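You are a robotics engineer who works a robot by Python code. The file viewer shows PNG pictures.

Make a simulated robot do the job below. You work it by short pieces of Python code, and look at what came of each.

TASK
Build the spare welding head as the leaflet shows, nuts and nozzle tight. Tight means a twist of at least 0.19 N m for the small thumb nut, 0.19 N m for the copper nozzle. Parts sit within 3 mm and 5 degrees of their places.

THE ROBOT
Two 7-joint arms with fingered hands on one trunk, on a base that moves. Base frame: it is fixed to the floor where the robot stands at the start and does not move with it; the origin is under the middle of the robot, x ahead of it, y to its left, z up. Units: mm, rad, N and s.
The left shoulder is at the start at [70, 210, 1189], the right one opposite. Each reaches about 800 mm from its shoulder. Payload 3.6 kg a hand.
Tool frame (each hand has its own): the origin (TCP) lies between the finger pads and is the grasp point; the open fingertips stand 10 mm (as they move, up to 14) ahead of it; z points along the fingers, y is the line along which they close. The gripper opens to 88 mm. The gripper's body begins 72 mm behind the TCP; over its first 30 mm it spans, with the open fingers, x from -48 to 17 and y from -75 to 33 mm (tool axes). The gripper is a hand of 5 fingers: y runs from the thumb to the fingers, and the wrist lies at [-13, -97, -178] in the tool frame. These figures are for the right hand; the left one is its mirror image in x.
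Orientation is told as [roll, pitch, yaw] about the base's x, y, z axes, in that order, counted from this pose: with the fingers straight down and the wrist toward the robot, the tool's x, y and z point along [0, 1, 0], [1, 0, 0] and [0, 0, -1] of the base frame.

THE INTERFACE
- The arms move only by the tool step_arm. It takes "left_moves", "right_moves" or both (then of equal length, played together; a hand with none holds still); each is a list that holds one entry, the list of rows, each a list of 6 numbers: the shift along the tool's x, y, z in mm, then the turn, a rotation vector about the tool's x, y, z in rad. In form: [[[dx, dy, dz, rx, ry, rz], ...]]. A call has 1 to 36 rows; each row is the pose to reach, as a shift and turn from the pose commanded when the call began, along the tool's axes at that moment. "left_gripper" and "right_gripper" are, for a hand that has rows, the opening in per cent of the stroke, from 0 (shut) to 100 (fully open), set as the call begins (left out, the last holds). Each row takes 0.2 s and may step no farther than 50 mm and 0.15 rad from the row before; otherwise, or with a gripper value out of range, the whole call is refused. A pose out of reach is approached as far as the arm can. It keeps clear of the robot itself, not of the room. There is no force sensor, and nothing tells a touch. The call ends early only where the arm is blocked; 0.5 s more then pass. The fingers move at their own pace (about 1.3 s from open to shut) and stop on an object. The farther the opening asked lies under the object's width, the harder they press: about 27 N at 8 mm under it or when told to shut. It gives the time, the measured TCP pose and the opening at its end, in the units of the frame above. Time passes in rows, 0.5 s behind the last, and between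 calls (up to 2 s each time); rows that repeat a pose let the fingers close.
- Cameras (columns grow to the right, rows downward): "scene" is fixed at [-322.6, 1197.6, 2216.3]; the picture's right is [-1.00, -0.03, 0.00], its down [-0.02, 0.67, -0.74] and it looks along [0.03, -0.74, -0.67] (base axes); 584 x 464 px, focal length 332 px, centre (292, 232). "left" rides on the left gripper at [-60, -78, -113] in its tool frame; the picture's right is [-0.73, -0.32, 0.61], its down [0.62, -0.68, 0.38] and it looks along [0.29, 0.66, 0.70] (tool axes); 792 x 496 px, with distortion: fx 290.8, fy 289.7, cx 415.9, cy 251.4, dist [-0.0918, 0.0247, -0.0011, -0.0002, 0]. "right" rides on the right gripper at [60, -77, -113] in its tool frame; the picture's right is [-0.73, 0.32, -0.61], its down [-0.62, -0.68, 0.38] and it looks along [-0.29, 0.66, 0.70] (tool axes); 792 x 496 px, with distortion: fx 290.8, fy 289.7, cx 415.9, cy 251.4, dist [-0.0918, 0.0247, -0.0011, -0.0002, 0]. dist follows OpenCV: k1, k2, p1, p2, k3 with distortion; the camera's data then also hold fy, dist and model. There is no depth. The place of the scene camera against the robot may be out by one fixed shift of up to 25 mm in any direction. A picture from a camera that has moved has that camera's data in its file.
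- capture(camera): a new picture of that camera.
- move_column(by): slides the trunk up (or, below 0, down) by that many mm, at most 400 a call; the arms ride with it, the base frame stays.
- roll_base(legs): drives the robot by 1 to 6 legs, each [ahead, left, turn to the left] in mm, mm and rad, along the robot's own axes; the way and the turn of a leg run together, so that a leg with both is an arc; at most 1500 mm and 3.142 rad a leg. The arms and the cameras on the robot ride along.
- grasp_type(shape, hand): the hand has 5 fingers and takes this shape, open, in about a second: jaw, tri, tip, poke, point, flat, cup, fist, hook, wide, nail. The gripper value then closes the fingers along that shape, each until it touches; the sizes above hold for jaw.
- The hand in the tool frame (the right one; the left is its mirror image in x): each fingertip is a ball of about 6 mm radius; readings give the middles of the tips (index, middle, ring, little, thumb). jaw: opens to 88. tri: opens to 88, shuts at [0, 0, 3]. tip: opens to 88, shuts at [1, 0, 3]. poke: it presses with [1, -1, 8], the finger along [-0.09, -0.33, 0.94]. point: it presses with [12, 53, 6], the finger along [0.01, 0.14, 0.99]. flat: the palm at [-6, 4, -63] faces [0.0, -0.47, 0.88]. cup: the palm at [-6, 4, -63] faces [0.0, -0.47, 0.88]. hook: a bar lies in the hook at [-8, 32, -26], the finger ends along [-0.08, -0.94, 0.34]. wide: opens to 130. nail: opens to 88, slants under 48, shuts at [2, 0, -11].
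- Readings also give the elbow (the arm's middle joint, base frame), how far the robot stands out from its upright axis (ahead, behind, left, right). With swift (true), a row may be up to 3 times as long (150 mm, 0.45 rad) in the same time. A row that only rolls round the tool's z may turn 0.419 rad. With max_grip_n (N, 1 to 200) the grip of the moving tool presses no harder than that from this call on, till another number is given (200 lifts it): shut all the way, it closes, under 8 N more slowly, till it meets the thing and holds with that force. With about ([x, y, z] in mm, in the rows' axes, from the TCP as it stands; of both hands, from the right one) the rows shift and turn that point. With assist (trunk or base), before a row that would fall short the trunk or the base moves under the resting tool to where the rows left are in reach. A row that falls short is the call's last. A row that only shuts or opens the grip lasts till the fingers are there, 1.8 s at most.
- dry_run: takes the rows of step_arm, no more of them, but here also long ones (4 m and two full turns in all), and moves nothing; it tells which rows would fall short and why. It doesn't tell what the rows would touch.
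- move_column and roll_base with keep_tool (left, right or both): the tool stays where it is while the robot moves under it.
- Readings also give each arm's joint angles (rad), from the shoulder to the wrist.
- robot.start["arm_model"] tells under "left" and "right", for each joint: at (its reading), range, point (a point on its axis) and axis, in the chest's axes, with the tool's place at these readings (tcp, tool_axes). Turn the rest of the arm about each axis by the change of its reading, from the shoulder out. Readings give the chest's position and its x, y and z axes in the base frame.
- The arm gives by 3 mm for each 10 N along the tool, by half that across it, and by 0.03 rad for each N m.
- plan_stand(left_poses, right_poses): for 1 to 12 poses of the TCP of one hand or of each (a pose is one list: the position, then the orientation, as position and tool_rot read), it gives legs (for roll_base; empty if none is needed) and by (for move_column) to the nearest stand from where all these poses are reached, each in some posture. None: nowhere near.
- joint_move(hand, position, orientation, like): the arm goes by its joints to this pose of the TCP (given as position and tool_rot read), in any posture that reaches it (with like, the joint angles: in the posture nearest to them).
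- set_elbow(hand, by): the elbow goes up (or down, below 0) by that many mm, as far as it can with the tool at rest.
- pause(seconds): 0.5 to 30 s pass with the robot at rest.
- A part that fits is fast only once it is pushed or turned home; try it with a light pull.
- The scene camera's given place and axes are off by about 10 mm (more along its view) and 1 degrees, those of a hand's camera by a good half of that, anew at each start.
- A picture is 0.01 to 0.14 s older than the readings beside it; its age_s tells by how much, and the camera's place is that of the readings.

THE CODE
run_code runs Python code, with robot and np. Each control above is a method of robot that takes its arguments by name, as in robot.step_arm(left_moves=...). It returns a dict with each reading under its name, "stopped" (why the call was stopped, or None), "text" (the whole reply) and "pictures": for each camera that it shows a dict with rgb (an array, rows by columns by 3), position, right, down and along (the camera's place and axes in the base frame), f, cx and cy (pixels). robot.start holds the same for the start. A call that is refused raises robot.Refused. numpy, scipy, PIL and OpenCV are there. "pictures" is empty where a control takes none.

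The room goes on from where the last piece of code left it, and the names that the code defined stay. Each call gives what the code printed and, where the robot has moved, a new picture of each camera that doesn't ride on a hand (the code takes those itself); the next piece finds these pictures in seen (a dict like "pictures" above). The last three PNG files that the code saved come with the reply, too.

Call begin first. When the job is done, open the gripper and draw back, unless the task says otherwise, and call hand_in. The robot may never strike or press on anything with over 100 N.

Request:
begin()

```text
The code runs in /workdir/runs/start0.
t: 0.0
left_position: [484.2, 43.7, 1185.6]
left_tool_rot: [0.0, 0.002, 0.001]
left_opening: 87.8
left_shape: jaw
left_fingertips: [[-4.5, 49.1, 2.1], [9.2, 51.1, 3.5], [23.5, 50.6, 0.3], [36.1, 48.2, -16.1], [-0.2, -50.8, 1.3]]
left_joint angles: [2.227, 0.517, -1.744, 1.92, 1.522, -1.41, 1.408]
left_elbow: [297.7, 336.2, 1355.5]
right_position: [334.9, -335.9, 1231.6]
right_tool_rot: [0.002, 0.002, 0.001]
right_opening: 87.6
right_shape: jaw
right_fingertips: [[4.8, 49.1, 1.9], [-9.5, 50.7, 3.6], [-22.9, 50.0, 0.5], [-35.8, 47.6, -15.2], [0.5, -50.3, 0.9]]
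right_joint angles: [0.754, 1.957, -0.028, 2.258, 1.925, -1.395, 0.63]
right_elbow: [12.7, -495.1, 1294.8]
trunk travel left (down, up): [-725.0, 215.0]
robot x, y, heading: [-0.9, -1.4, -0.001]
stands out: [548.0, 267.0, 398.0, 573.0]
chest position: [2.4, -0.8, 1188.7]
chest axes: [[1.0, 0.0, -0.0018], [0.0, 1.0, 0.001], [0.0018, -0.001, 1.0]]
at 0 s; pictures: scene
```

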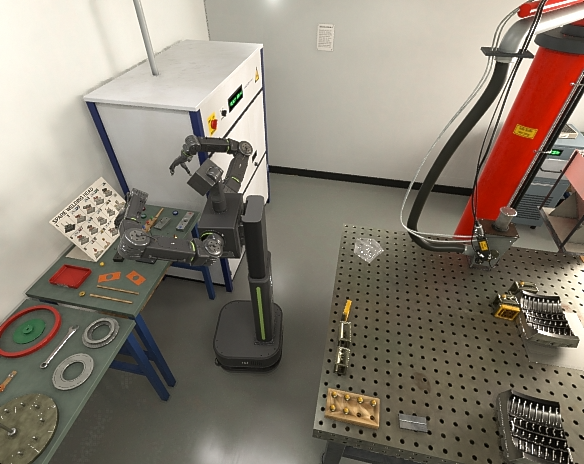

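```python
import json
from PIL import Image
print({k:v for k,v in robot.start.items() if k not in('pictures','text')})
print(robot.start['text'])
def save(p,name,scale=1):
    im=Image.fromarray(p['rgb'])
    if scale!=1: im=im.resize((int(im.width*scale),int(im.height*scale)),Image.LANCZOS)
    im.save(name)
for c in ['left','right']:
    r=robot.capture(camera=c)
    p=r['pictures'][c]
    print({k:v for k,v in p.items() if k!='rgb'})
    save(p,c+'.png',1.5)
p=robot.start['pictures']['scene']
im=Image.fromarray(p['rgb']).crop((0,150,220,340)).resize((1320,1140),Image.LANCZOS);im.save('s.png')
```

```text
{'stopped': None, 't': 0.0, 'left_position': [484.2, 43.7, 1185.6], 'left_tool_rot': [0.0, 0.002, 0.001], 'left_opening': 87.8, 'left_shape': 'jaw', 'left_fingertips': [[-4.5, 49.1, 2.1], [9.2, 51.1, 3.5], [23.5, 50.6, 0.3], [36.1, 48.2, -16.1], [-0.2, -50.8, 1.3]], 'left_joint angles': [2.227, 0.517, -1.744, 1.92, 1.522, -1.41, 1.408], 'left_elbow': [297.7, 336.2, 1355.5], 'right_position': [334.9, -335.9, 1231.6], 'right_tool_rot': [0.002, 0.002, 0.001], 'right_opening': 87.6, 'right_shape': 'jaw', 'right_fingertips': [[4.8, 49.1, 1.9], [-9.5, 50.7, 3.6], [-22.9, 50.0, 0.5], [-35.8, 47.6, -15.2], [0.5, -50.3, 0.9]], 'right_joint angles': [0.754, 1.957, -0.028, 2.258, 1.925, -1.395, 0.63], 'right_elbow': [12.7, -495.1, 1294.8], 'trunk travel left (down, up)': [-725.0, 215.0], 'robot x, y, heading': [-0.9, -1.4, -0.001], 'stands out': [548.0, 267.0, 398.0, 573.0], 'chest position': [2.4, -0.8, 1188.7], 'chest axes': [[1.0, 0.0, -0.0018], [0.0, 1.0, 0.001], [0.0018, -0.001, 1.0]], 'arm_model': {'left': {'at': [2.22739, 0.51679, -1.74341, 1.92021, 1.52123, -1.4111, 1.40796], 'range': [[-1.15192, 2.96706], [-0.40143, 2.56563], [-2.56563, 2.56563], [0.03491, 2.51327], [-2.86234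, 2.86234], [-1.41372, 1.41372], [-3.00197, 3.00197]], 'point': [[67.9, 143.5, 0.1], [67.9, 211.5, 0.1], [131.2, 257.0, 49.0], [293.1, 338.3, 167.8], [337.8, 252.5, 181.3], [382.4, 59.6, 175.6], [415.6, 59.6, 131.7]], 'axis': [[0.0, -1.0, 0.001], [-0.6119, 0.0008, 0.7909], [-0.6877, -0.4946, -0.5315], [0.5357, 0.1485, -0.8313], [-0.225, 0.9739, 0.029], [-0.7864, -0.164, -0.5956], [-0.6038, 0.0001, 0.7972]], 'slides': [False, False, False, False, False, False, False], 'tcp': [479.7, 47.0, -2.0], 'tool_axes': [[-0.0014, 1.0, -0.0012], [1.0, 0.0014, 0.0024], [0.0024, -0.0012, -1.0]]}, 'right': {'at': [0.75346, 1.95634, -0.02723, 2.25898, 1.92475, -1.39522, 0.63006], 'range': [[-1.15192, 2.96706], [-0.40143, 2.56563], [-2.56563, 2.56563], [0.03491, 2.51327], [-2.86234, 2.86234], [-1.41372, 1.41372], [-3.00197, 3.00197]], 'point': [[67.9, -141.2, 0.4], [67.9, -209.1, 0.5], [44.2, -294.4, 25.8], [10.5, -493.6, 104.2], [87.4, -460.4, 154.4], [233.8, -345.4, 221.9], [267.0, -345.4, 178.0]], 'axis': [[0.0, -1.0, 0.001], [-0.7281, -0.0007, -0.6854], [-0.2577, -0.9263, 0.2747], [-0.6151, 0.3766, 0.6927], [0.7392, 0.581, 0.3406], [0.4704, -0.8074, 0.3562], [0.6037, 0.0, -0.7972]], 'slides': [False, False, False, False, False, False, False], 'tcp': [331.1, -332.8, 44.3], 'tool_axes': [[-0.0009, 1.0, -0.0007], [1.0, 0.0009, 0.0023], [0.0023, -0.0006, -1.0]]}}}
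t: 0.0
left_position: [484.2, 43.7, 1185.6]
left_tool_rot: [0.0, 0.002, 0.001]
left_opening: 87.8
left_shape: jaw
left_fingertips: [[-4.5, 49.1, 2.1], [9.2, 51.1, 3.5], [23.5, 50.6, 0.3], [36.1, 48.2, -16.1], [-0.2, -50.8, 1.3]]
left_joint angles: [2.227, 0.517, -1.744, 1.92, 1.522, -1.41, 1.408]
left_elbow: [297.7, 336.2, 1355.5]
right_position: [334.9, -335.9, 1231.6]
right_tool_rot: [0.002, 0.002, 0.001]
right_opening: 87.6
right_shape: jaw
right_fingertips: [[4.8, 49.1, 1.9], [-9.5, 50.7, 3.6], [-22.9, 50.0, 0.5], [-35.8, 47.6, -15.2], [0.5, -50.3, 0.9]]
right_joint angles: [0.754, 1.957, -0.028, 2.258, 1.925, -1.395, 0.63]
right_elbow: [12.7, -495.1, 1294.8]
trunk travel left (down, up): [-725.0, 215.0]
robot x, y, heading: [-0.9, -1.4, -0.001]
stands out: [548.0, 267.0, 398.0, 573.0]
chest position: [2.4, -0.8, 1188.7]
chest axes: [[1.0, 0.0, -0.0018], [0.0, 1.0, 0.001], [0.0018, -0.001, 1.0]]
{'position': array([ 406.1,  -15.4, 1297.5]), 'right': array([-0.3215, -0.7261, -0.6078]), 'down': array([-0.6833,  0.6223, -0.3821]), 'along': array([ 0.6556,  0.2924, -0.6962]), 'f': 290.8, 'cx': 415.9, 'cy': 251.4, 'fy': 289.7, 'dist': array([-0.0918,  0.0247, -0.0011, -0.0002,  0.    ]), 'model': 'radial', 'age_s': 0.113}
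{'position': array([ 258.2, -277.9, 1344.6]), 'right': array([ 0.3241, -0.7263,  0.606 ]), 'down': array([-0.6815, -0.6237, -0.3829]), 'along': array([ 0.6561, -0.289 , -0.6972]), 'f': 290.8, 'cx': 415.9, 'cy': 251.4, 'fy': 289.7, 'dist': array([-0.0918,  0.0247, -0.0011, -0.0002,  0.    ]), 'model': 'radial', 'age_s': 0.093}
at 0 s; pictures: left.png, right.png, s.png
```

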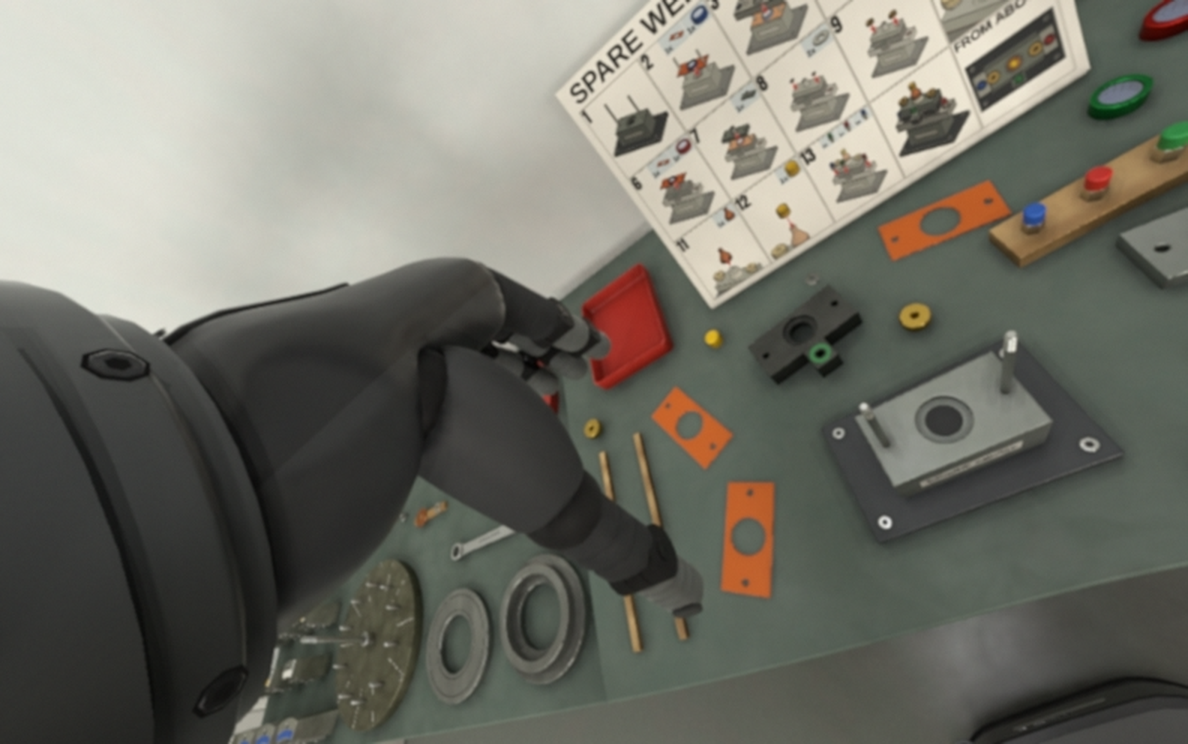

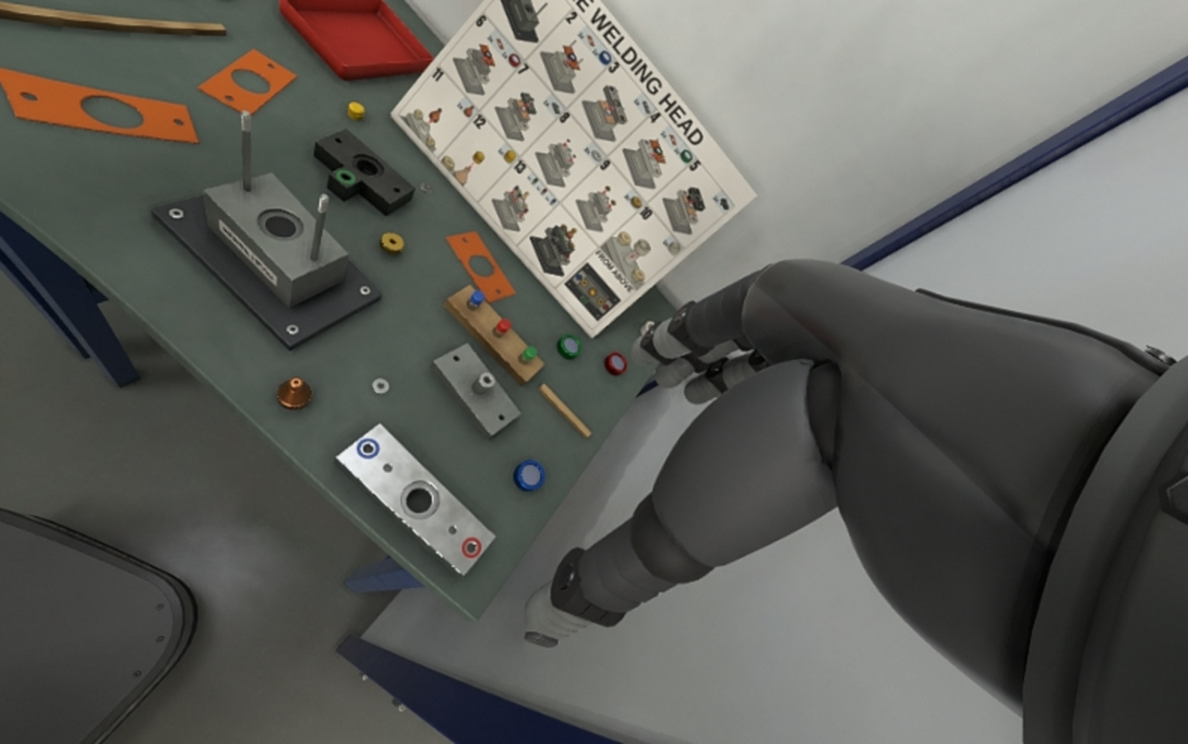

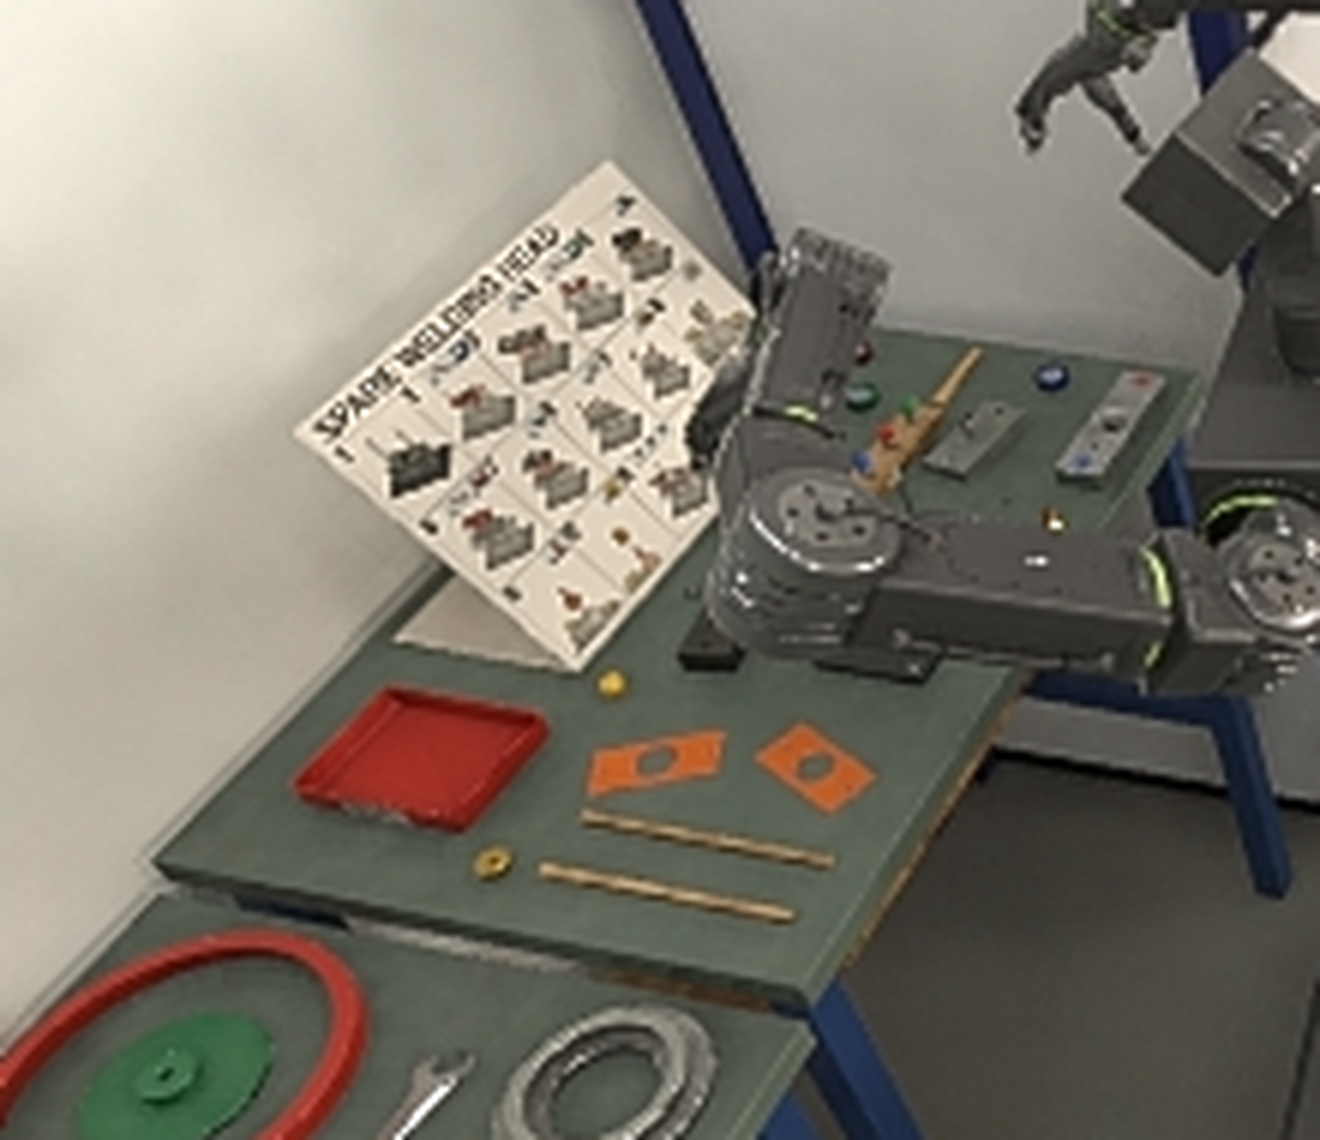

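```python
lib = r'''
import numpy as np, cv2, json, pickle
from PIL import Image, ImageDraw
from scipy.spatial.transform import Rotation as Rot
R0=np.array([[0,1,0],[1,0,0],[0,0,-1.]]).T
def rpy2R(r): return Rot.from_euler('xyz',r).as_matrix()@R0
def R2rpy(R): return Rot.from_matrix(R@R0.T).as_euler('xyz')
def unit(v): v=np.array(v,float); return v/np.linalg.norm(v)
def Rz(a): return Rot.from_rotvec([0,0,a]).as_matrix()
def Ry(a): return Rot.from_rotvec([0,a,0]).as_matrix()
def Rx(a): return Rot.from_rotvec([a,0,0]).as_matrix()
def camK(p):
    return np.array([[p['f'],0,p['cx']],[0,p.get('fy',p['f']),p['cy']],[0,0,1.]]), np.array(p.get('dist',np.zeros(5)),float)
def camR(p): return np.array([p['right'],p['down'],p['along']],float)
def proj(p,X):
    X=np.atleast_2d(np.array(X,float)); K,d=camK(p)
    c=(X-p['position'])@camR(p).T
    x=c[:,0]/c[:,2]; y=c[:,1]/c[:,2]; r2=x*x+y*y
    k=1+d[0]*r2+d[1]*r2*r2
    xd=x*k+2*d[2]*x*y+d[3]*(r2+2*x*x); yd=y*k+d[2]*(r2+2*y*y)+2*d[3]*x*y
    uv=np.stack([K[0,0]*xd+K[0,2],K[1,1]*yd+K[1,2]],1)
    uv[c[:,2]<=0]=-1e4
    return uv
def ray(p,uv):
    K,d=camK(p)
    n=cv2.undistortPointsIter(np.array(uv,float).reshape(-1,1,2),K,d,None,None,(cv2.TERM_CRITERIA_COUNT|cv2.TERM_CRITERIA_EPS,60,1e-10)).reshape(-1,2)
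    v=np.c_[n,np.ones(len(n))]@camR(p); v/=np.linalg.norm(v,axis=1)[:,None]
    return v if np.ndim(uv)>1 else v[0]
def onz(p,uv,z):
    v=ray(p,uv); o=np.array(p['position'])
    if v.ndim==1: return o+v*(z-o[2])/v[2]
    return o+v*((z-o[2])/v[:,2])[:,None]
def tri(obs):
    A=np.zeros((3,3));b=np.zeros(3);L=[]
    for p,uv in obs:
        v=ray(p,uv);o=np.array(p['position']);M=np.eye(3)-np.outer(v,v);A+=M;b+=M@o;L.append((M,o))
    X=np.linalg.solve(A,b)
    return X,[round(float(np.linalg.norm(M@(X-o))),2) for M,o in L]
def warp(p,O,U,V,w,h):
    jj,ii=np.meshgrid(np.arange(w),np.arange(h))
    X=np.array(O)[None]+jj.reshape(-1,1)*np.array(U)[None]+ii.reshape(-1,1)*np.array(V)[None]
    uv=proj(p,X).astype(np.float32).reshape(h,w,2)
    return cv2.remap(p['rgb'],uv[...,0],uv[...,1],cv2.INTER_CUBIC)
def ortho(p,cx,cy,z,half=60,s=8,grid=10,name=None,hy=None):
    # picture: up = +x, left = +y
    hy=hy or half
    h=int(2*half*s); w=int(2*hy*s)
    im=Image.fromarray(warp(p,[cx+half,cy+hy,z],[0,-1/s,0],[-1/s,0,0],w,h))
    if grid:
        d=ImageDraw.Draw(im,'RGBA')
        for x in range(int(np.ceil((cx-half)/grid))*grid,int(cx+half)+1,grid):
            r=(cx+half-x)*s; d.line([(0,r),(w,r)],fill=(0,255,255,50)); d.text((2,r+1),str(x),fill=(255,255,0,255))
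        for y in range(int(np.ceil((cy-hy)/grid))*grid,int(cy+hy)+1,grid):
            c=(cy+hy-y)*s; d.line([(c,0),(c,h)],fill=(0,255,255,50)); d.text((c+2,2),str(y),fill=(255,255,0,255))
    if name: im.save(name)
    return im
def save(p,name,scale=1.5):
    im=Image.fromarray(p['rgb'])
    if scale!=1: im=im.resize((int(im.width*scale),int(im.height*scale)),Image.LANCZOS)
    im.save(name)
def crop(p,u,v,hw,s=6,name=None,hh=None,marks=(),tick=10):
    hh=hh or hw
    w=int(2*hw*s);h=int(2*hh*s)
    jj,ii=np.meshgrid(np.arange(w),np.arange(h))
    im=Image.fromarray(cv2.remap(p['rgb'],(u-hw+jj/s).astype(np.float32),(v-hh+ii/s).astype(np.float32),cv2.INTER_CUBIC))
    d=ImageDraw.Draw(im,'RGBA')
    if tick:
        for x in range(int(np.ceil((u-hw)/tick))*tick,int(u+hw)+1,tick):
            c=(x-u+hw)*s; d.line([(c,0),(c,8)],fill=(255,255,0,255)); d.text((c+2,8),str(x),fill=(255,255,0,255))
        for y in range(int(np.ceil((v-hh)/tick))*tick,int(v+hh)+1,tick):
            r=(y-v+hh)*s; d.line([(0,r),(8,r)],fill=(255,255,0,255)); d.text((10,r-4),str(y),fill=(255,255,0,255))
    for m in marks:
        c=(m[0]-u+hw)*s;r=(m[1]-v+hh)*s
        d.line([(c-4,r),(c+4,r)],fill=(255,0,255,255));d.line([(c,r-4),(c,r+4)],fill=(255,0,255,255))
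    if name: im.save(name)
    return im
def montage(ims,name,cols=None):
    cols=cols or len(ims); w=max(i.width for i in ims);h=max(i.height for i in ims)
    rows=(len(ims)+cols-1)//cols
    M=Image.new('RGB',(w*cols,h*rows))
    for k,i in enumerate(ims): M.paste(i,((k%cols)*w,(k//cols)*h))
    M.save(name); return M
'''
open('lib.py','w').write(lib)
exec(lib)
np.set_printoptions(precision=2,suppress=True,linewidth=150)
S={}
def upd(r):
    S.update({k:v for k,v in r.items() if k not in('pictures','text')}); return r
upd(robot.start)
PICS=[]
def cap(c):
    r=robot.capture(camera=c); upd(r); p=r['pictures'][c]
    if c!='scene':
        p['tcp']=np.array(S[c+'_position']); p['R']=rpy2R(S[c+'_tool_rot'])
    p['cam']=c; p['id']=len(PICS); PICS.append(p); return p
pl=cap('left');pr=cap('right')
pts={'nut':((914,316),(392,242)),'cap':((713,338),(356,110)),'studR':((1011,335),(324,197)),'studL':((864,406),(246,114)),'bore':((943,419),(280,225)),'leafBL':((714,308),(391,115)),'leafBR':((1089,68),(593,337)),'gask':((940,221),(481,265)),'gask2':((748,537),(112,111)),'green':((1120,95),(569,346)),'screw':((885,522),(176,213))}
for k,(a,b) in pts.items():
    print(k,tri([(pl,np.array(a)/1.5),(pr,np.array(b)/1.5)]))
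```

```text
nut (array([ 602.28, -126.75,  900.77]), [2.7, 2.7])
cap (array([723.61,  28.56, 908.39]), [3.81, 3.81])
studR (array([ 494.33, -113.28, 1030.57]), [2.96, 2.96])
studL (array([ 507.98,  -32.62, 1032.71]), [4.03, 4.03])
bore (array([501.47, -72.53, 946.16]), [4.01, 4.01])
leafBL (array([761.25,   6.7 , 906.57]), [2.45, 2.45])
leafBR (array([ 701.75, -392.52,  894.43]), [0.81, 0.81])
gask (array([ 669.96, -212.85,  893.85]), [1.17, 1.17])
gask2 (array([522.81, 113.  , 890.96]), [5.82, 5.82])
green (array([ 655.46, -369.33,  898.56]), [0.17, 0.17])
screw (array([473.3 ,   5.07, 897.94]), [4.81, 4.81])
at 0 s; pictures: none, as the robot has not moved
```

```python
lib2=r'''
def pose(h): return np.array(S[h+'_position'],float), rpy2R(S[h+'_tool_rot'])
def rows_to(p0,Rc,p1,R1,step=40,astep=0.12,n=None):
    d=Rc.T@(np.array(p1,float)-p0); rv=Rot.from_matrix(Rc.T@R1).as_rotvec()
    n=n or max(1,int(np.ceil(max(np.linalg.norm(d)/step,np.linalg.norm(rv)/astep))))
    return [list(map(float,np.r_[d*k/n,rv*k/n])) for k in range(1,n+1)]
def st(h):
    return f"t={S['t']:.0f} {h} p={S[h+'_position']} r={S[h+'_tool_rot']} open={S[h+'_opening']} q={S[h+'_joint angles']} stop={S['stopped']}"
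def do(h,rows,grip=None,v=True,**kw):
    a={h+'_moves':[rows]}
    if grip is not None: a[h+'_gripper']=float(grip)
    r=upd(robot.step_arm(**a,**kw)); S['text']=r['text']
    if v: print(st(h))
    return r
def goto(h,p1=None,R1=None,grip=None,step=40,astep=0.12,hold=0,v=True,**kw):
    p0,Rc=pose(h)
    if p1 is None: p1=p0
    if R1 is None: R1=Rc
    R1=np.array(R1,float)
    if R1.ndim==1: R1=rpy2R(R1)
    rows=rows_to(p0,Rc,p1,R1,step,astep)
    rows+= [rows[-1]]*hold
    if len(rows)>36: rows=rows_to(p0,Rc,p1,R1,n=36)
    r=do(h,rows,grip,v,**kw)
    p,R=pose(h); e=np.linalg.norm(p-p1); ea=np.linalg.norm(Rot.from_matrix(R.T@R1).as_rotvec())
    if e>3 or ea>0.03: print('!! off by',round(e,1),round(ea,3), r['stopped'], r['text'][:300].split('\n')[0])
    return r
def rel(h,d,grip=None,step=20,hold=0,v=True,**kw):
    p0,Rc=pose(h)
    rows=rows_to(p0,Rc,p0+np.array(d,float),Rc,step); rows+=[rows[-1]]*hold
    return do(h,rows,grip,v,**kw)
def dry(h,p1,R1):
    p0,Rc=pose(h); R1=np.array(R1,float)
    if R1.ndim==1: R1=rpy2R(R1)
    r=robot.dry_run(**{h+'_moves':[rows_to(p0,Rc,p1,R1)]}); return r['text']
'''
open('lib2.py','w').write(lib2); exec(lib2)
print(dry('left',[430,300,1150],[0,0,0]))
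print(dry('right',[480,-200,1150],[0,-0.3,0]))
goto('left',[430,300,1150],[0,0,0])
pl=cap('left'); save(pl,'left.png')
```

```text
every row is in reach
left fingertips at the last pose, as now bent (base frame): [[477.0, 297.0, 1148.0], [478.0, 311.0, 1147.0], [478.0, 325.0, 1150.0], [476.0, 338.0, 1166.0], [378.0, 302.0, 1149.0]]
every row is in reach
right fingertips at the last pose, as now bent (base frame): [[527.0, -193.0, 1163.0], [528.0, -207.0, 1163.0], [527.0, -221.0, 1165.0], [520.0, -234.0, 1180.0], [432.0, -198.0, 1135.0]]
t=3 left p=[429.0, 303.5, 1150.2] r=[0.0, 0.002, 0.001] open=87.8 q=[2.573, 1.393, -2.124, 2.238, 1.494, -1.375, 0.836] stop=None
!! off by 3.6 0.002 None t: 2.6
at 3 s; pictures: scene, left.png
```

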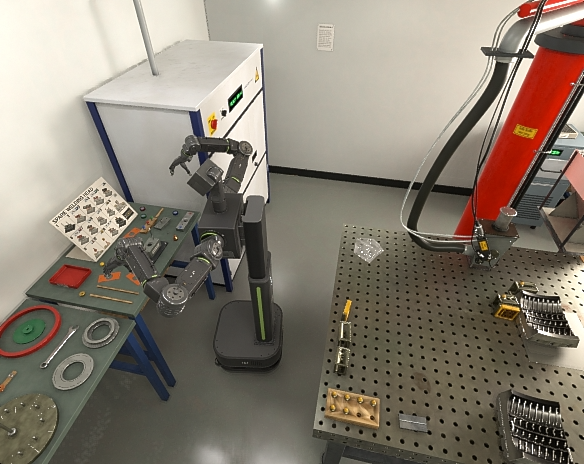

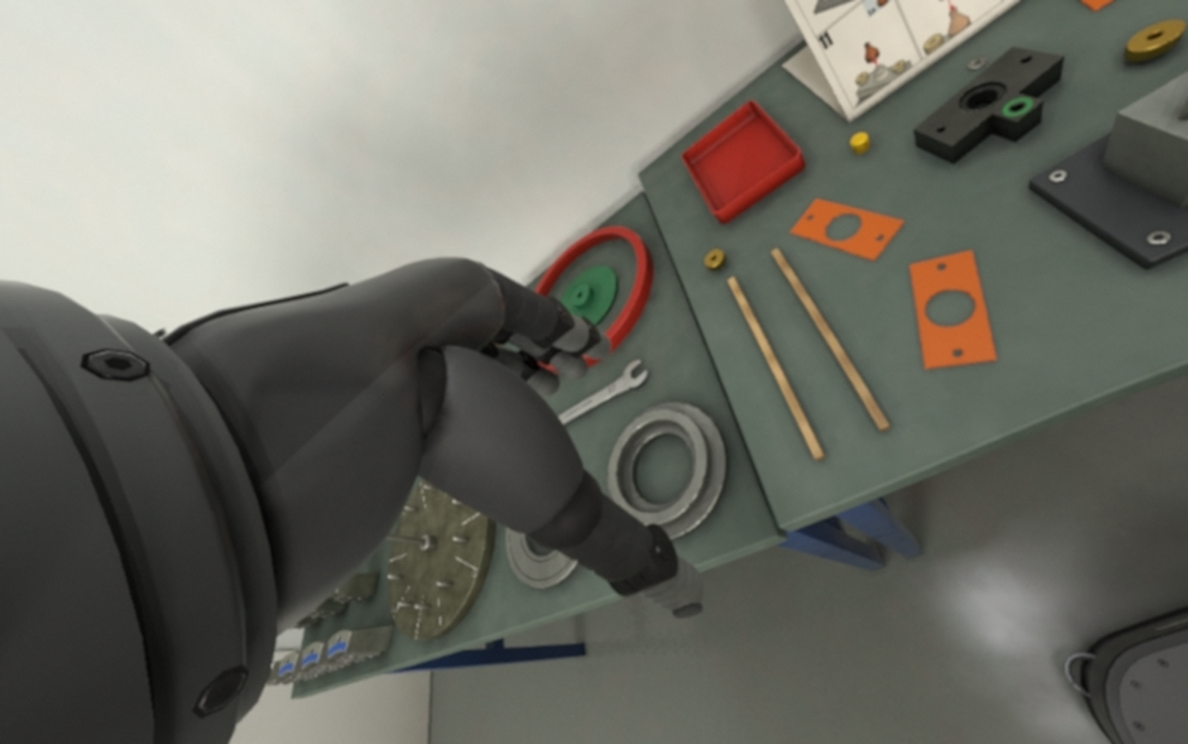

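```python
ps=robot.start['pictures']['scene']
TL=tri([(PICS[0],np.array((556,95))/1.5),(ps,(48.8,221.7))]);TR=tri([(PICS[1],np.array((759,196))/1.5),(ps,(101.7,176.7))])
print(TL,TR)
ortho(PICS[1],620,-120,893,half=230,hy=420,s=1.8,grid=50,name='o.png')
ortho(PICS[2],620,100,893,half=230,hy=300,s=1.8,grid=50,name='o2.png')
```

```text
(array([ 929.69,  -20.78, 1146.78]), [2.31, 2.31]) (array([ 846.11, -420.86, 1155.35]), [2.34, 2.34])
at 3 s; pictures: o.png, o2.png
```

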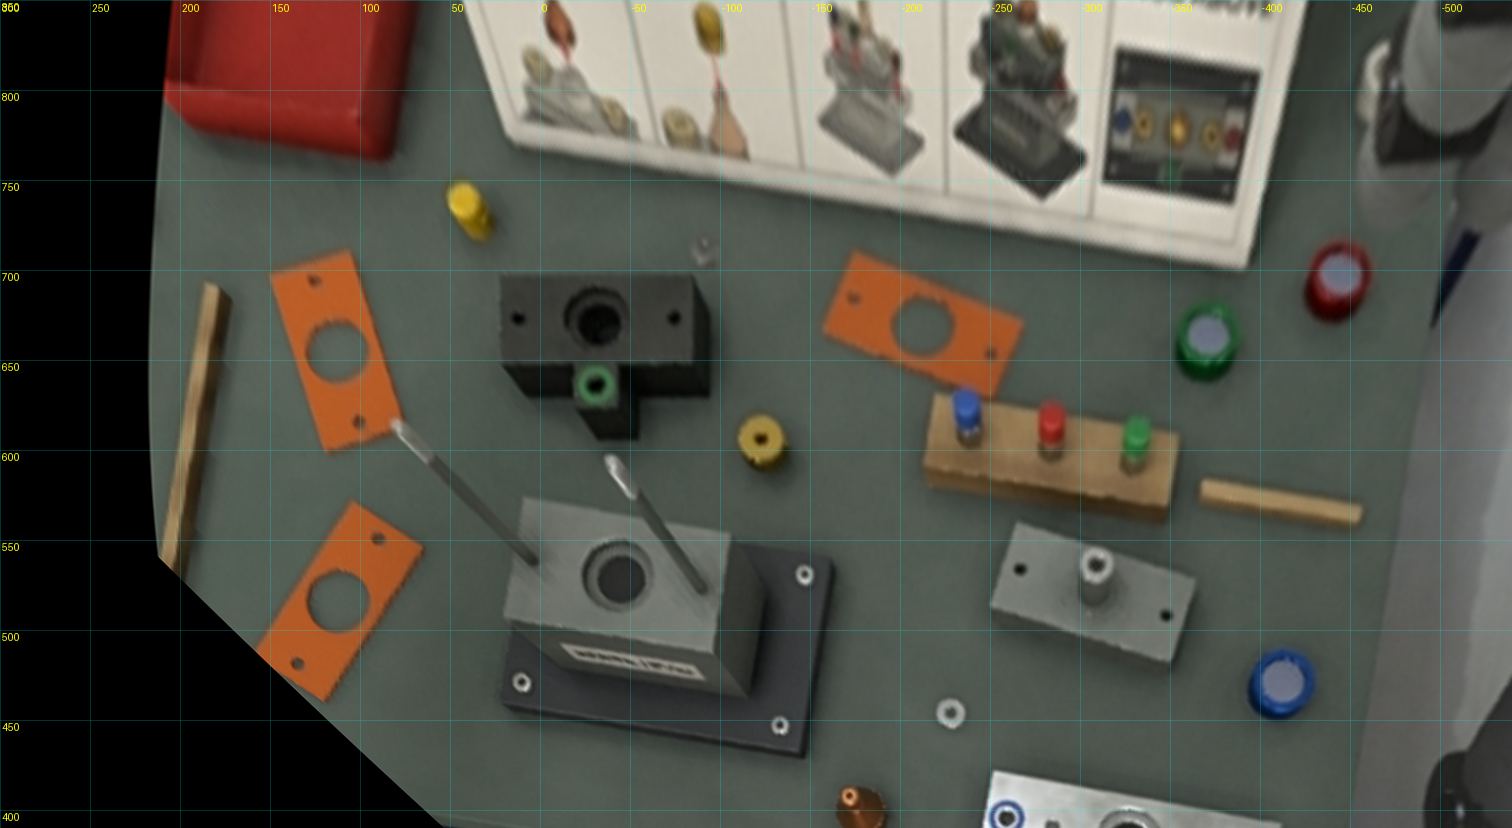

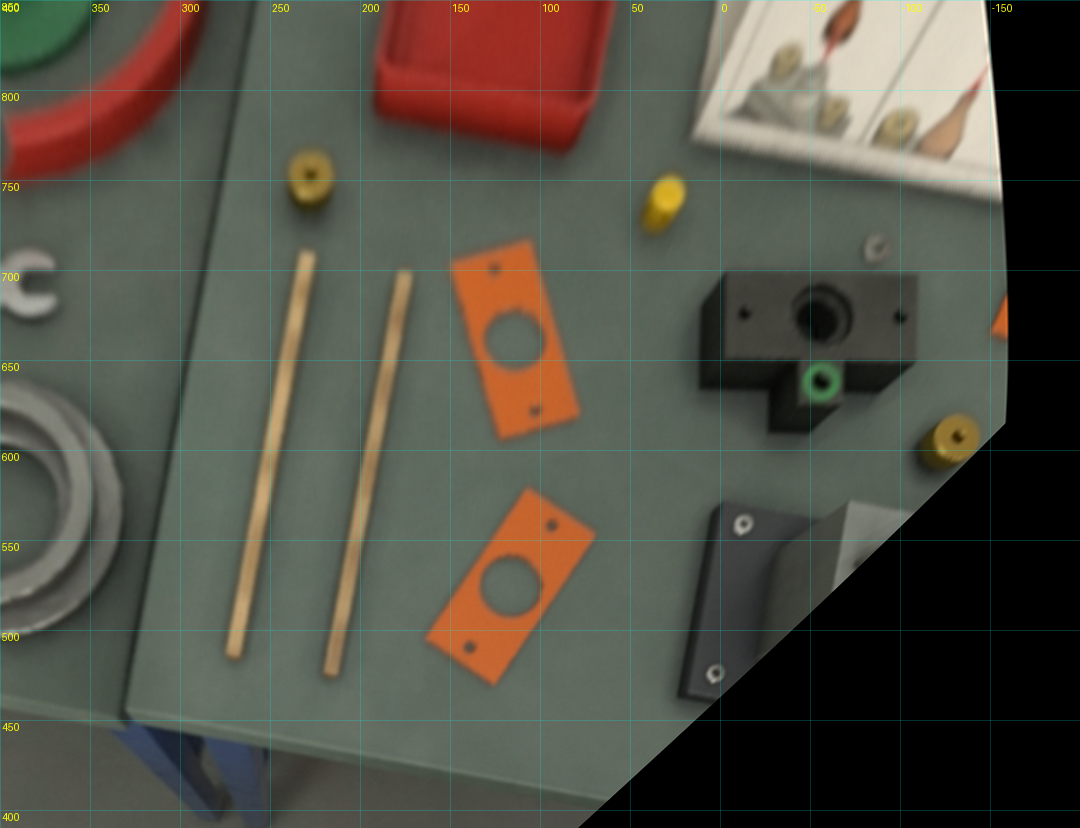

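```python
CAMP={'right':np.array([60,-77,-113.]),'left':np.array([-60,-78,-113.])}
def campose(h,c,rpy):
    R=rpy2R(rpy); return np.array(c)-R@CAMP[h],R
LBL=np.array([765,10,897.]);LBR=np.array([702,-392,897.]);LTL=np.array([918,-16,1150.])
LU=unit(LBR-LBL);LV=unit(LTL-LBL-LU*np.dot(LTL-LBL,LU));LN=np.cross(LU,LV);print(LN)
def leaf(p,u0,u1,v0,v1,s,name):
    im=Image.fromarray(warp(p,LBL+LU*u0+LV*v1,LU/s,-LV/s,int((u1-u0)*s),int((v1-v0)*s)))
    if name: im.save(name)
    return im
goto('right',[480,-250,1160],[0,-0.3,-0.2])
p1,R1=campose('right',[590,-220,1170],[0,-0.3,-0.4]);print(p1)
goto('right',p1,R1)
p=cap('right');save(p,'right.png');leaf(p,-10,420,-10,310,3.5,'leaf.png')
```

```text
[-0.84  0.13  0.52]
t=4 right p=[479.4, -250.6, 1161.9] r=[-0.001, -0.299, -0.196] open=87.7 q=[-0.161, 2.346, 0.372, 2.335, 1.162, -0.904, 1.63] stop=None
[ 665.15 -316.91 1084.8 ]
t=6 right p=[539.9, -269.9, 1136.5] r=[-0.002, -0.294, -0.262] open=87.7 q=[-0.421, 2.346, 0.466, 2.136, 1.072, -0.923, 1.642] stop=stopped in row 4 (right hand): the arm was blocked; the commanded pose is now the measured one
!! off by 143.4 0.138 stopped in row 4 (right hand): the arm was blocked; the commanded pose is now the measured one t: 5.5
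at 5 s; pictures: scene, right.png, leaf.png
```

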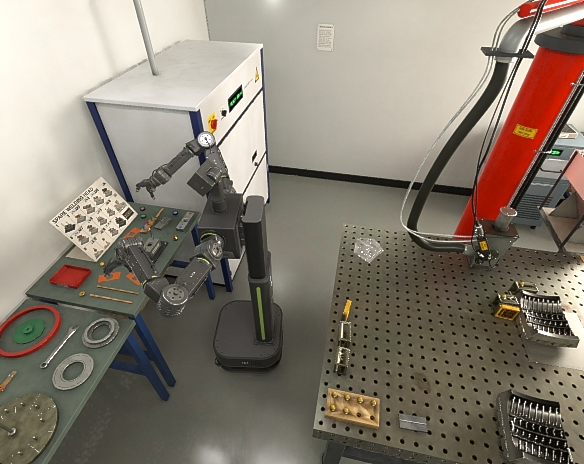

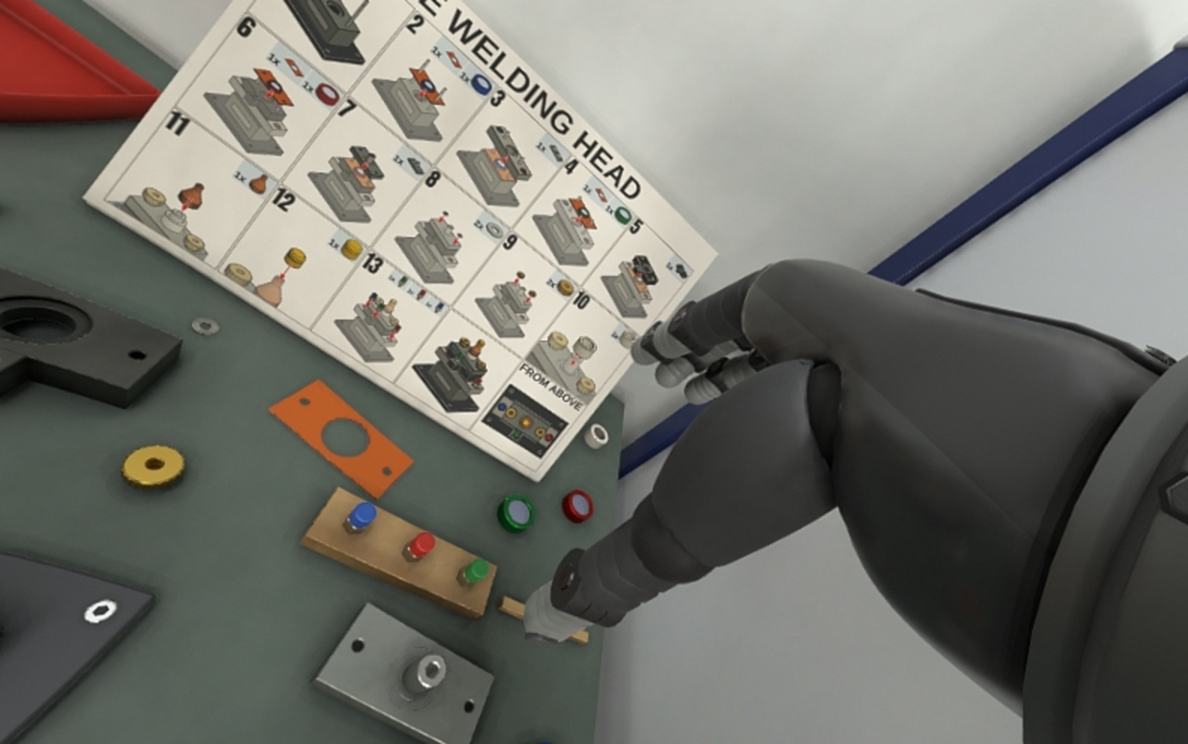

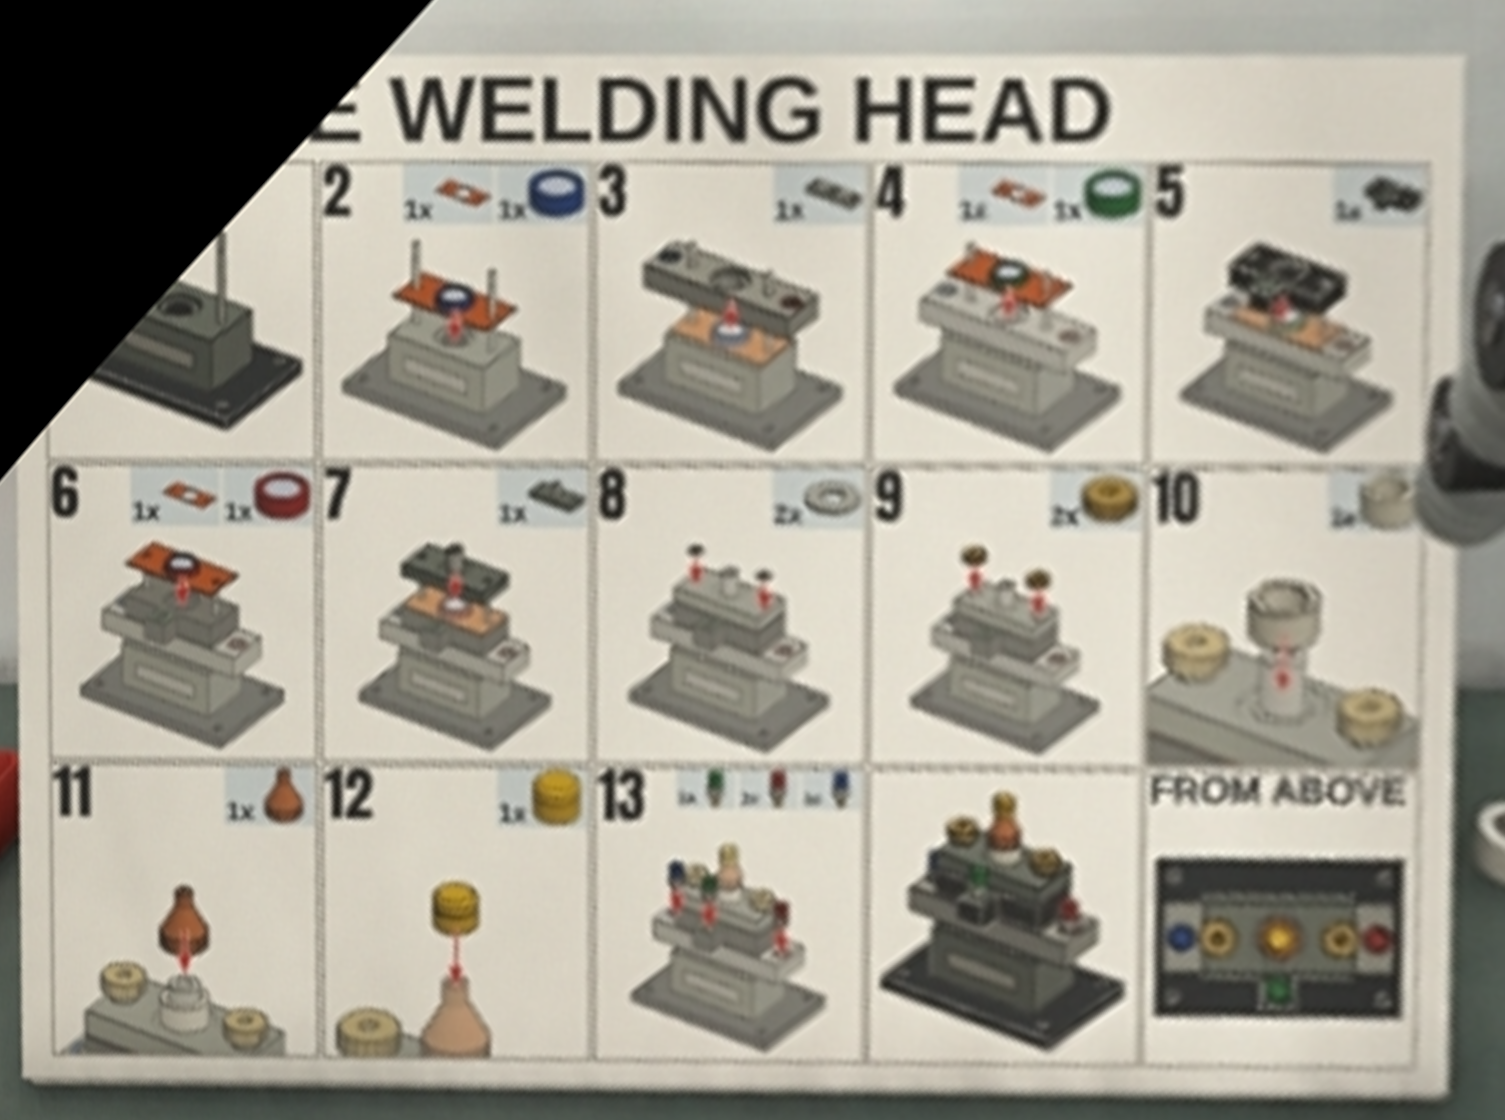

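```python
print(S['text'])
ps2=seen['scene']
crop(ps2,180,170,70,s=7,name='s.png')
# cabinet: floor corner and top corners
for uv in [(269,204),(262,44),(199,110),(84,97)]:
    print(uv,[onz(ps2,uv,z) for z in (0,1400,1500,1600)])
print(proj(ps2,S['right_elbow']),proj(ps2,S['right_position']))
```

```text
t: 5.5
left_position: [427.9, 304.2, 1150.9]
left_tool_rot: [0.0, 0.002, 0.001]
left_opening: 87.8
left_shape: jaw
left_fingertips: [[-4.5, 49.1, 2.1], [9.2, 51.1, 3.5], [23.5, 50.6, 0.3], [36.1, 48.2, -16.1], [-0.2, -50.8, 1.3]]
left_joint angles: [2.576, 1.395, -2.121, 2.241, 1.496, -1.381, 0.838]
left_elbow: [125.2, 509.8, 1247.1]
right_position: [539.9, -269.9, 1136.5]
right_tool_rot: [-0.002, -0.294, -0.262]
right_opening: 87.7
right_shape: jaw
right_fingertips: [[4.8, 49.1, 1.9], [-9.5, 50.7, 3.6], [-22.9, 50.0, 0.5], [-35.8, 47.6, -15.2], [0.5, -50.3, 0.9]]
right_joint angles: [-0.421, 2.346, 0.466, 2.136, 1.072, -0.923, 1.642]
right_elbow: [185.5, -415.9, 1381.6]
right joints allow a turn about the tool's z of: [0.698, -0.698]
trunk travel left (down, up): [-724.0, 216.0]
robot x, y, heading: [-0.9, -1.4, -0.001]
stands out: [596.0, 267.0, 578.0, 497.0]
chest position: [1.7, 0.1, 1188.5]
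chest axes: [[1.0, 0.0001, -0.0015], [-0.0001, 1.0, -0.0005], [0.0015, 0.0005, 1.0]]
stopped in row 4 (right hand): the arm was blocked; the commanded pose is now the measured one
(269, 204) [array([   31.36, -1713.48,     0.  ]), array([-192.23,  125.4 , 1400.  ]), array([-208.2 ,  256.75, 1500.  ]), array([-224.17,  388.1 , 1600.  ])]
(262, 44) [array([  828.76, -8773.7 ,     0.  ]), array([  101.47, -2475.  ,  1400.  ]), array([   49.52, -2025.09,  1500.  ]), array([   -2.43, -1575.18,  1600.  ])]
(199, 110) [array([ 1434.32, -4276.93,     0.  ]), array([ 324.5 , -818.76, 1400.  ]), array([ 245.23, -571.75, 1500.  ]), array([ 165.96, -324.74, 1600.  ])]
(84, 97) [array([ 3668.21, -4796.41,     0.  ]), array([ 1147.28, -1010.09,  1400.  ]), array([ 967.22, -739.64, 1500.  ]), array([ 787.15, -469.19, 1600.  ])]
[[207.2 143.7]] [[145.16 195.97]]
at 5 s; pictures: s.png
```

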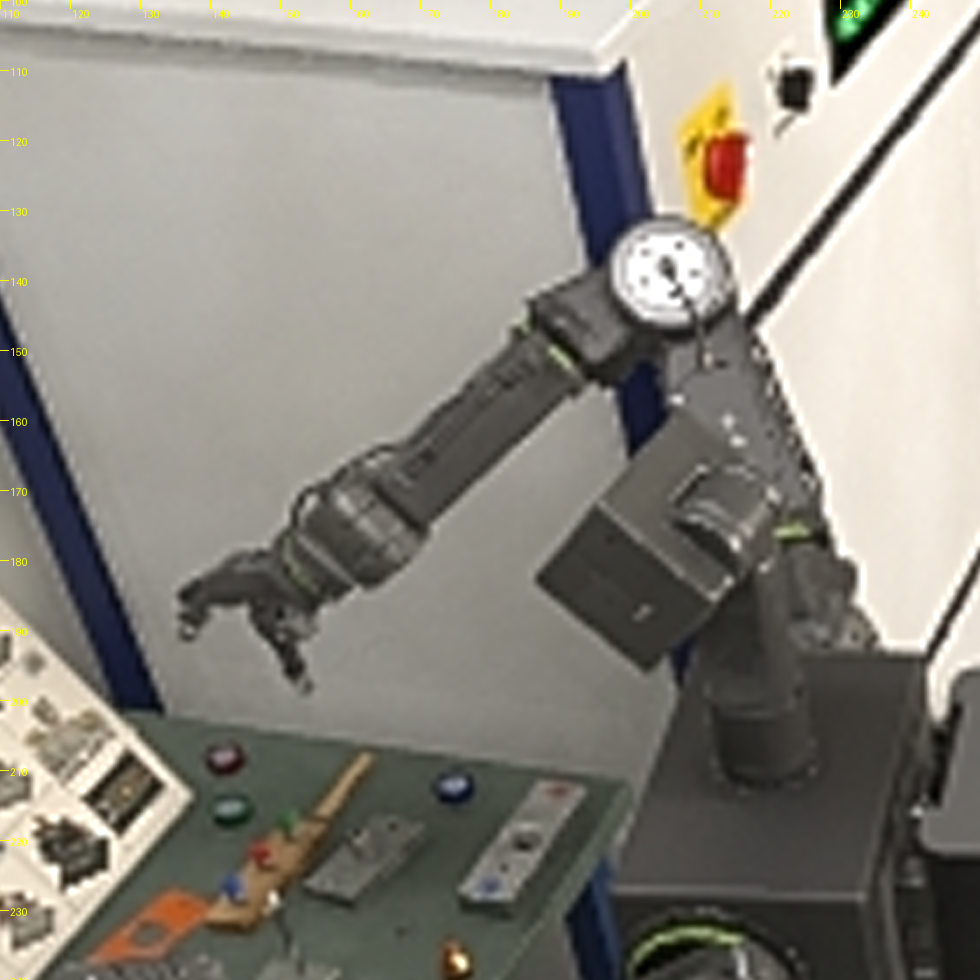

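```python
lib3=r'''
AM=robot.start['arm_model']
def fk(h,q,chest=None,axes=None):
    m=AM[h]; R=np.eye(3); t=np.zeros(3); P=[]
    for i in range(7):
        p=np.array(m['point'][i]); a=unit(m['axis'][i])
        P.append(R@p+t)
        Ri=Rot.from_rotvec(a*(q[i]-m['at'][i])).as_matrix()
        t=R@(p-Ri@p)+t; R=R@Ri
    tcp=R@np.array(m['tcp'])+t; T=R@np.array(m['tool_axes']).T
    c=np.array(S['chest position'] if chest is None else chest); A=np.array(S['chest axes'] if axes is None else axes).T
    return A@tcp+c, A@T, np.array(P)@A.T+c
'''
open('lib3.py','w').write(lib3);exec(lib3)
t,T,P=fk('right',S['right_joint angles']);print(t,R2rpy(T),P)
r=robot.dry_run(right_moves=[[[0,-10,0,0,0,0]]]);print({k:v for k,v in r.items()})
# cabinet post in first right picture and scene
pr=PICS[1]
def vplane(p,a,b):
    n=unit(np.cross(ray(p,a),ray(p,b)));return n,n@p['position']
for z in (0,100,300,600,893,1100):
    print(z,onz(pr,np.array((337,650))/1.5,z),onz(pr,np.array((480,743))/1.5,z))
for z in (1500,1520,1540,1560):print(z,onz(ps2,(199,110),z),onz(ps2,(84,97),z),onz(ps2,(262,44),z))
for z in (1000,1100,1200): print(z,onz(ps2,(207,192),z))
print([onz(pr,np.array(u)/1.5,893) for u in [(474,618),(640,390),(130,318),(0,210)]])
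```

```text
[ 537.62 -268.79 1138.4 ] [-0.   -0.3  -0.26] [[  69.61 -141.09 1188.87]
 [  69.65 -208.99 1188.98]
 [  96.   -274.69 1247.88]
 [ 184.91 -418.72 1383.2 ]
 [ 266.89 -370.96 1360.1 ]
 [ 394.87 -242.69 1280.21]
 [ 437.8  -254.45 1247.82]]
{'stopped': None, 'text': 'every row is in reach\nright fingertips at the last pose, as now bent (base frame): [[576.0, -277.0, 1146.0], [573.0, -290.0, 1146.0], [569.0, -304.0, 1149.0], [559.0, -314.0, 1163.0], [483.0, -256.0, 1118.0]]', 'every row is in reach': '', 'right fingertips at the last pose, as now bent (base frame)': [[576.0, -277.0, 1146.0], [573.0, -290.0, 1146.0], [569.0, -304.0, 1149.0], [559.0, -314.0, 1163.0], [483.0, -256.0, 1118.0]], 'pictures': {}}
0 [ 227.96 -470.42    0.  ] [ 179.41 -915.27    0.  ]
100 [ 230.2 -456.1  100. ] [ 185.27 -867.87  100.  ]
300 [ 234.7  -427.46  300.  ] [ 196.99 -773.06  300.  ]
600 [ 241.45 -384.51  600.  ] [ 214.57 -630.86  600.  ]
893 [ 248.04 -342.56  893.  ] [ 231.74 -491.97  893.  ]
1100 [ 252.7  -312.92 1100.  ] [ 243.87 -393.85 1100.  ]
1500 [ 245.23 -571.75 1500.  ] [ 967.22 -739.64 1500.  ] [   49.52 -2025.09  1500.  ]
1520 [ 229.38 -522.35 1520.  ] [ 931.2  -685.55 1520.  ] [   39.13 -1935.11  1520.  ]
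1540 [ 213.52 -472.94 1540.  ] [ 895.19 -631.46 1540.  ] [   28.74 -1845.13  1540.  ]
1560 [ 197.67 -423.54 1560.  ] [ 859.18 -577.37 1560.  ] [   18.35 -1755.14  1560.  ]
1000 [ 273.88 -511.14 1000.  ]
1100 [ 224.84 -370.66 1100.  ]
1200 [ 175.8  -230.17 1200.  ]
[array([ 316.81, -432.93,  893.  ]), array([ 684.62, -498.01,  893.  ]), array([374.06, -50.94, 893.  ]), array([392.16,  55.18, 893.  ])]
at 5 s; pictures: scene
```

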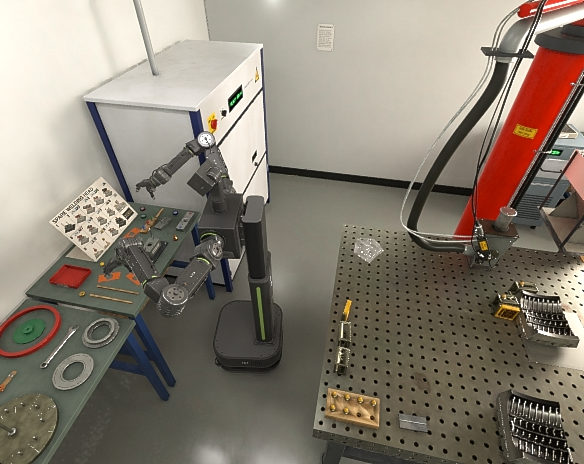

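```python
CABC=np.array([228,-470.]);CABN=unit([0.17,0.985])
def cabd(p): return float((np.array(p)[:2]-CABC)@CABN)
def st(h):
    return f"t={S['t']:.0f} {h} p={S[h+'_position']} r={S[h+'_tool_rot']} open={S[h+'_opening']} q={S[h+'_joint angles']} el={S[h+'_elbow']}"+(f" cab={cabd(S['right_elbow']):.0f}" if h=='right' else '')+(f" STOP={S['stopped']}" if S['stopped'] else '')
r=upd(robot.roll_base(legs=[[0,200,0]]));print(r['text'])
p=cap('right');save(p,'right.png');leaf(p,-10,420,-10,310,3.5,'leaf.png')
```

```text
t: 7.9
left_position: [430.0, 500.1, 1149.1]
left_tool_rot: [0.002, 0.002, -0.001]
left_opening: 87.8
left_shape: jaw
left_fingertips: [[-4.5, 49.1, 2.1], [9.2, 51.1, 3.5], [23.5, 50.6, 0.3], [36.1, 48.2, -16.1], [-0.2, -50.8, 1.3]]
left_joint angles: [2.576, 1.396, -2.121, 2.241, 1.496, -1.381, 0.838]
left_elbow: [126.9, 702.9, 1246.5]
right_position: [540.8, -74.0, 1136.3]
right_tool_rot: [-0.002, -0.294, -0.264]
right_opening: 87.7
right_shape: jaw
right_fingertips: [[4.8, 49.1, 1.9], [-9.5, 50.7, 3.6], [-22.9, 50.0, 0.5], [-35.8, 47.6, -15.2], [0.5, -50.3, 0.9]]
right_joint angles: [-0.419, 2.344, 0.464, 2.138, 1.072, -0.925, 1.644]
right_elbow: [185.0, -222.0, 1383.7]
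trunk travel left (down, up): [-724.0, 216.0]
robot x, y, heading: [0.9, 194.2, -0.004]
stands out: [596.0, 267.0, 577.0, 499.0]
chest position: [3.1, 196.6, 1188.1]
chest axes: [[1.0, -0.0013, -0.002], [0.0013, 1.0, 0.0002], [0.002, -0.0002, 1.0]]
at 8 s; pictures: scene, right.png, leaf.png
```

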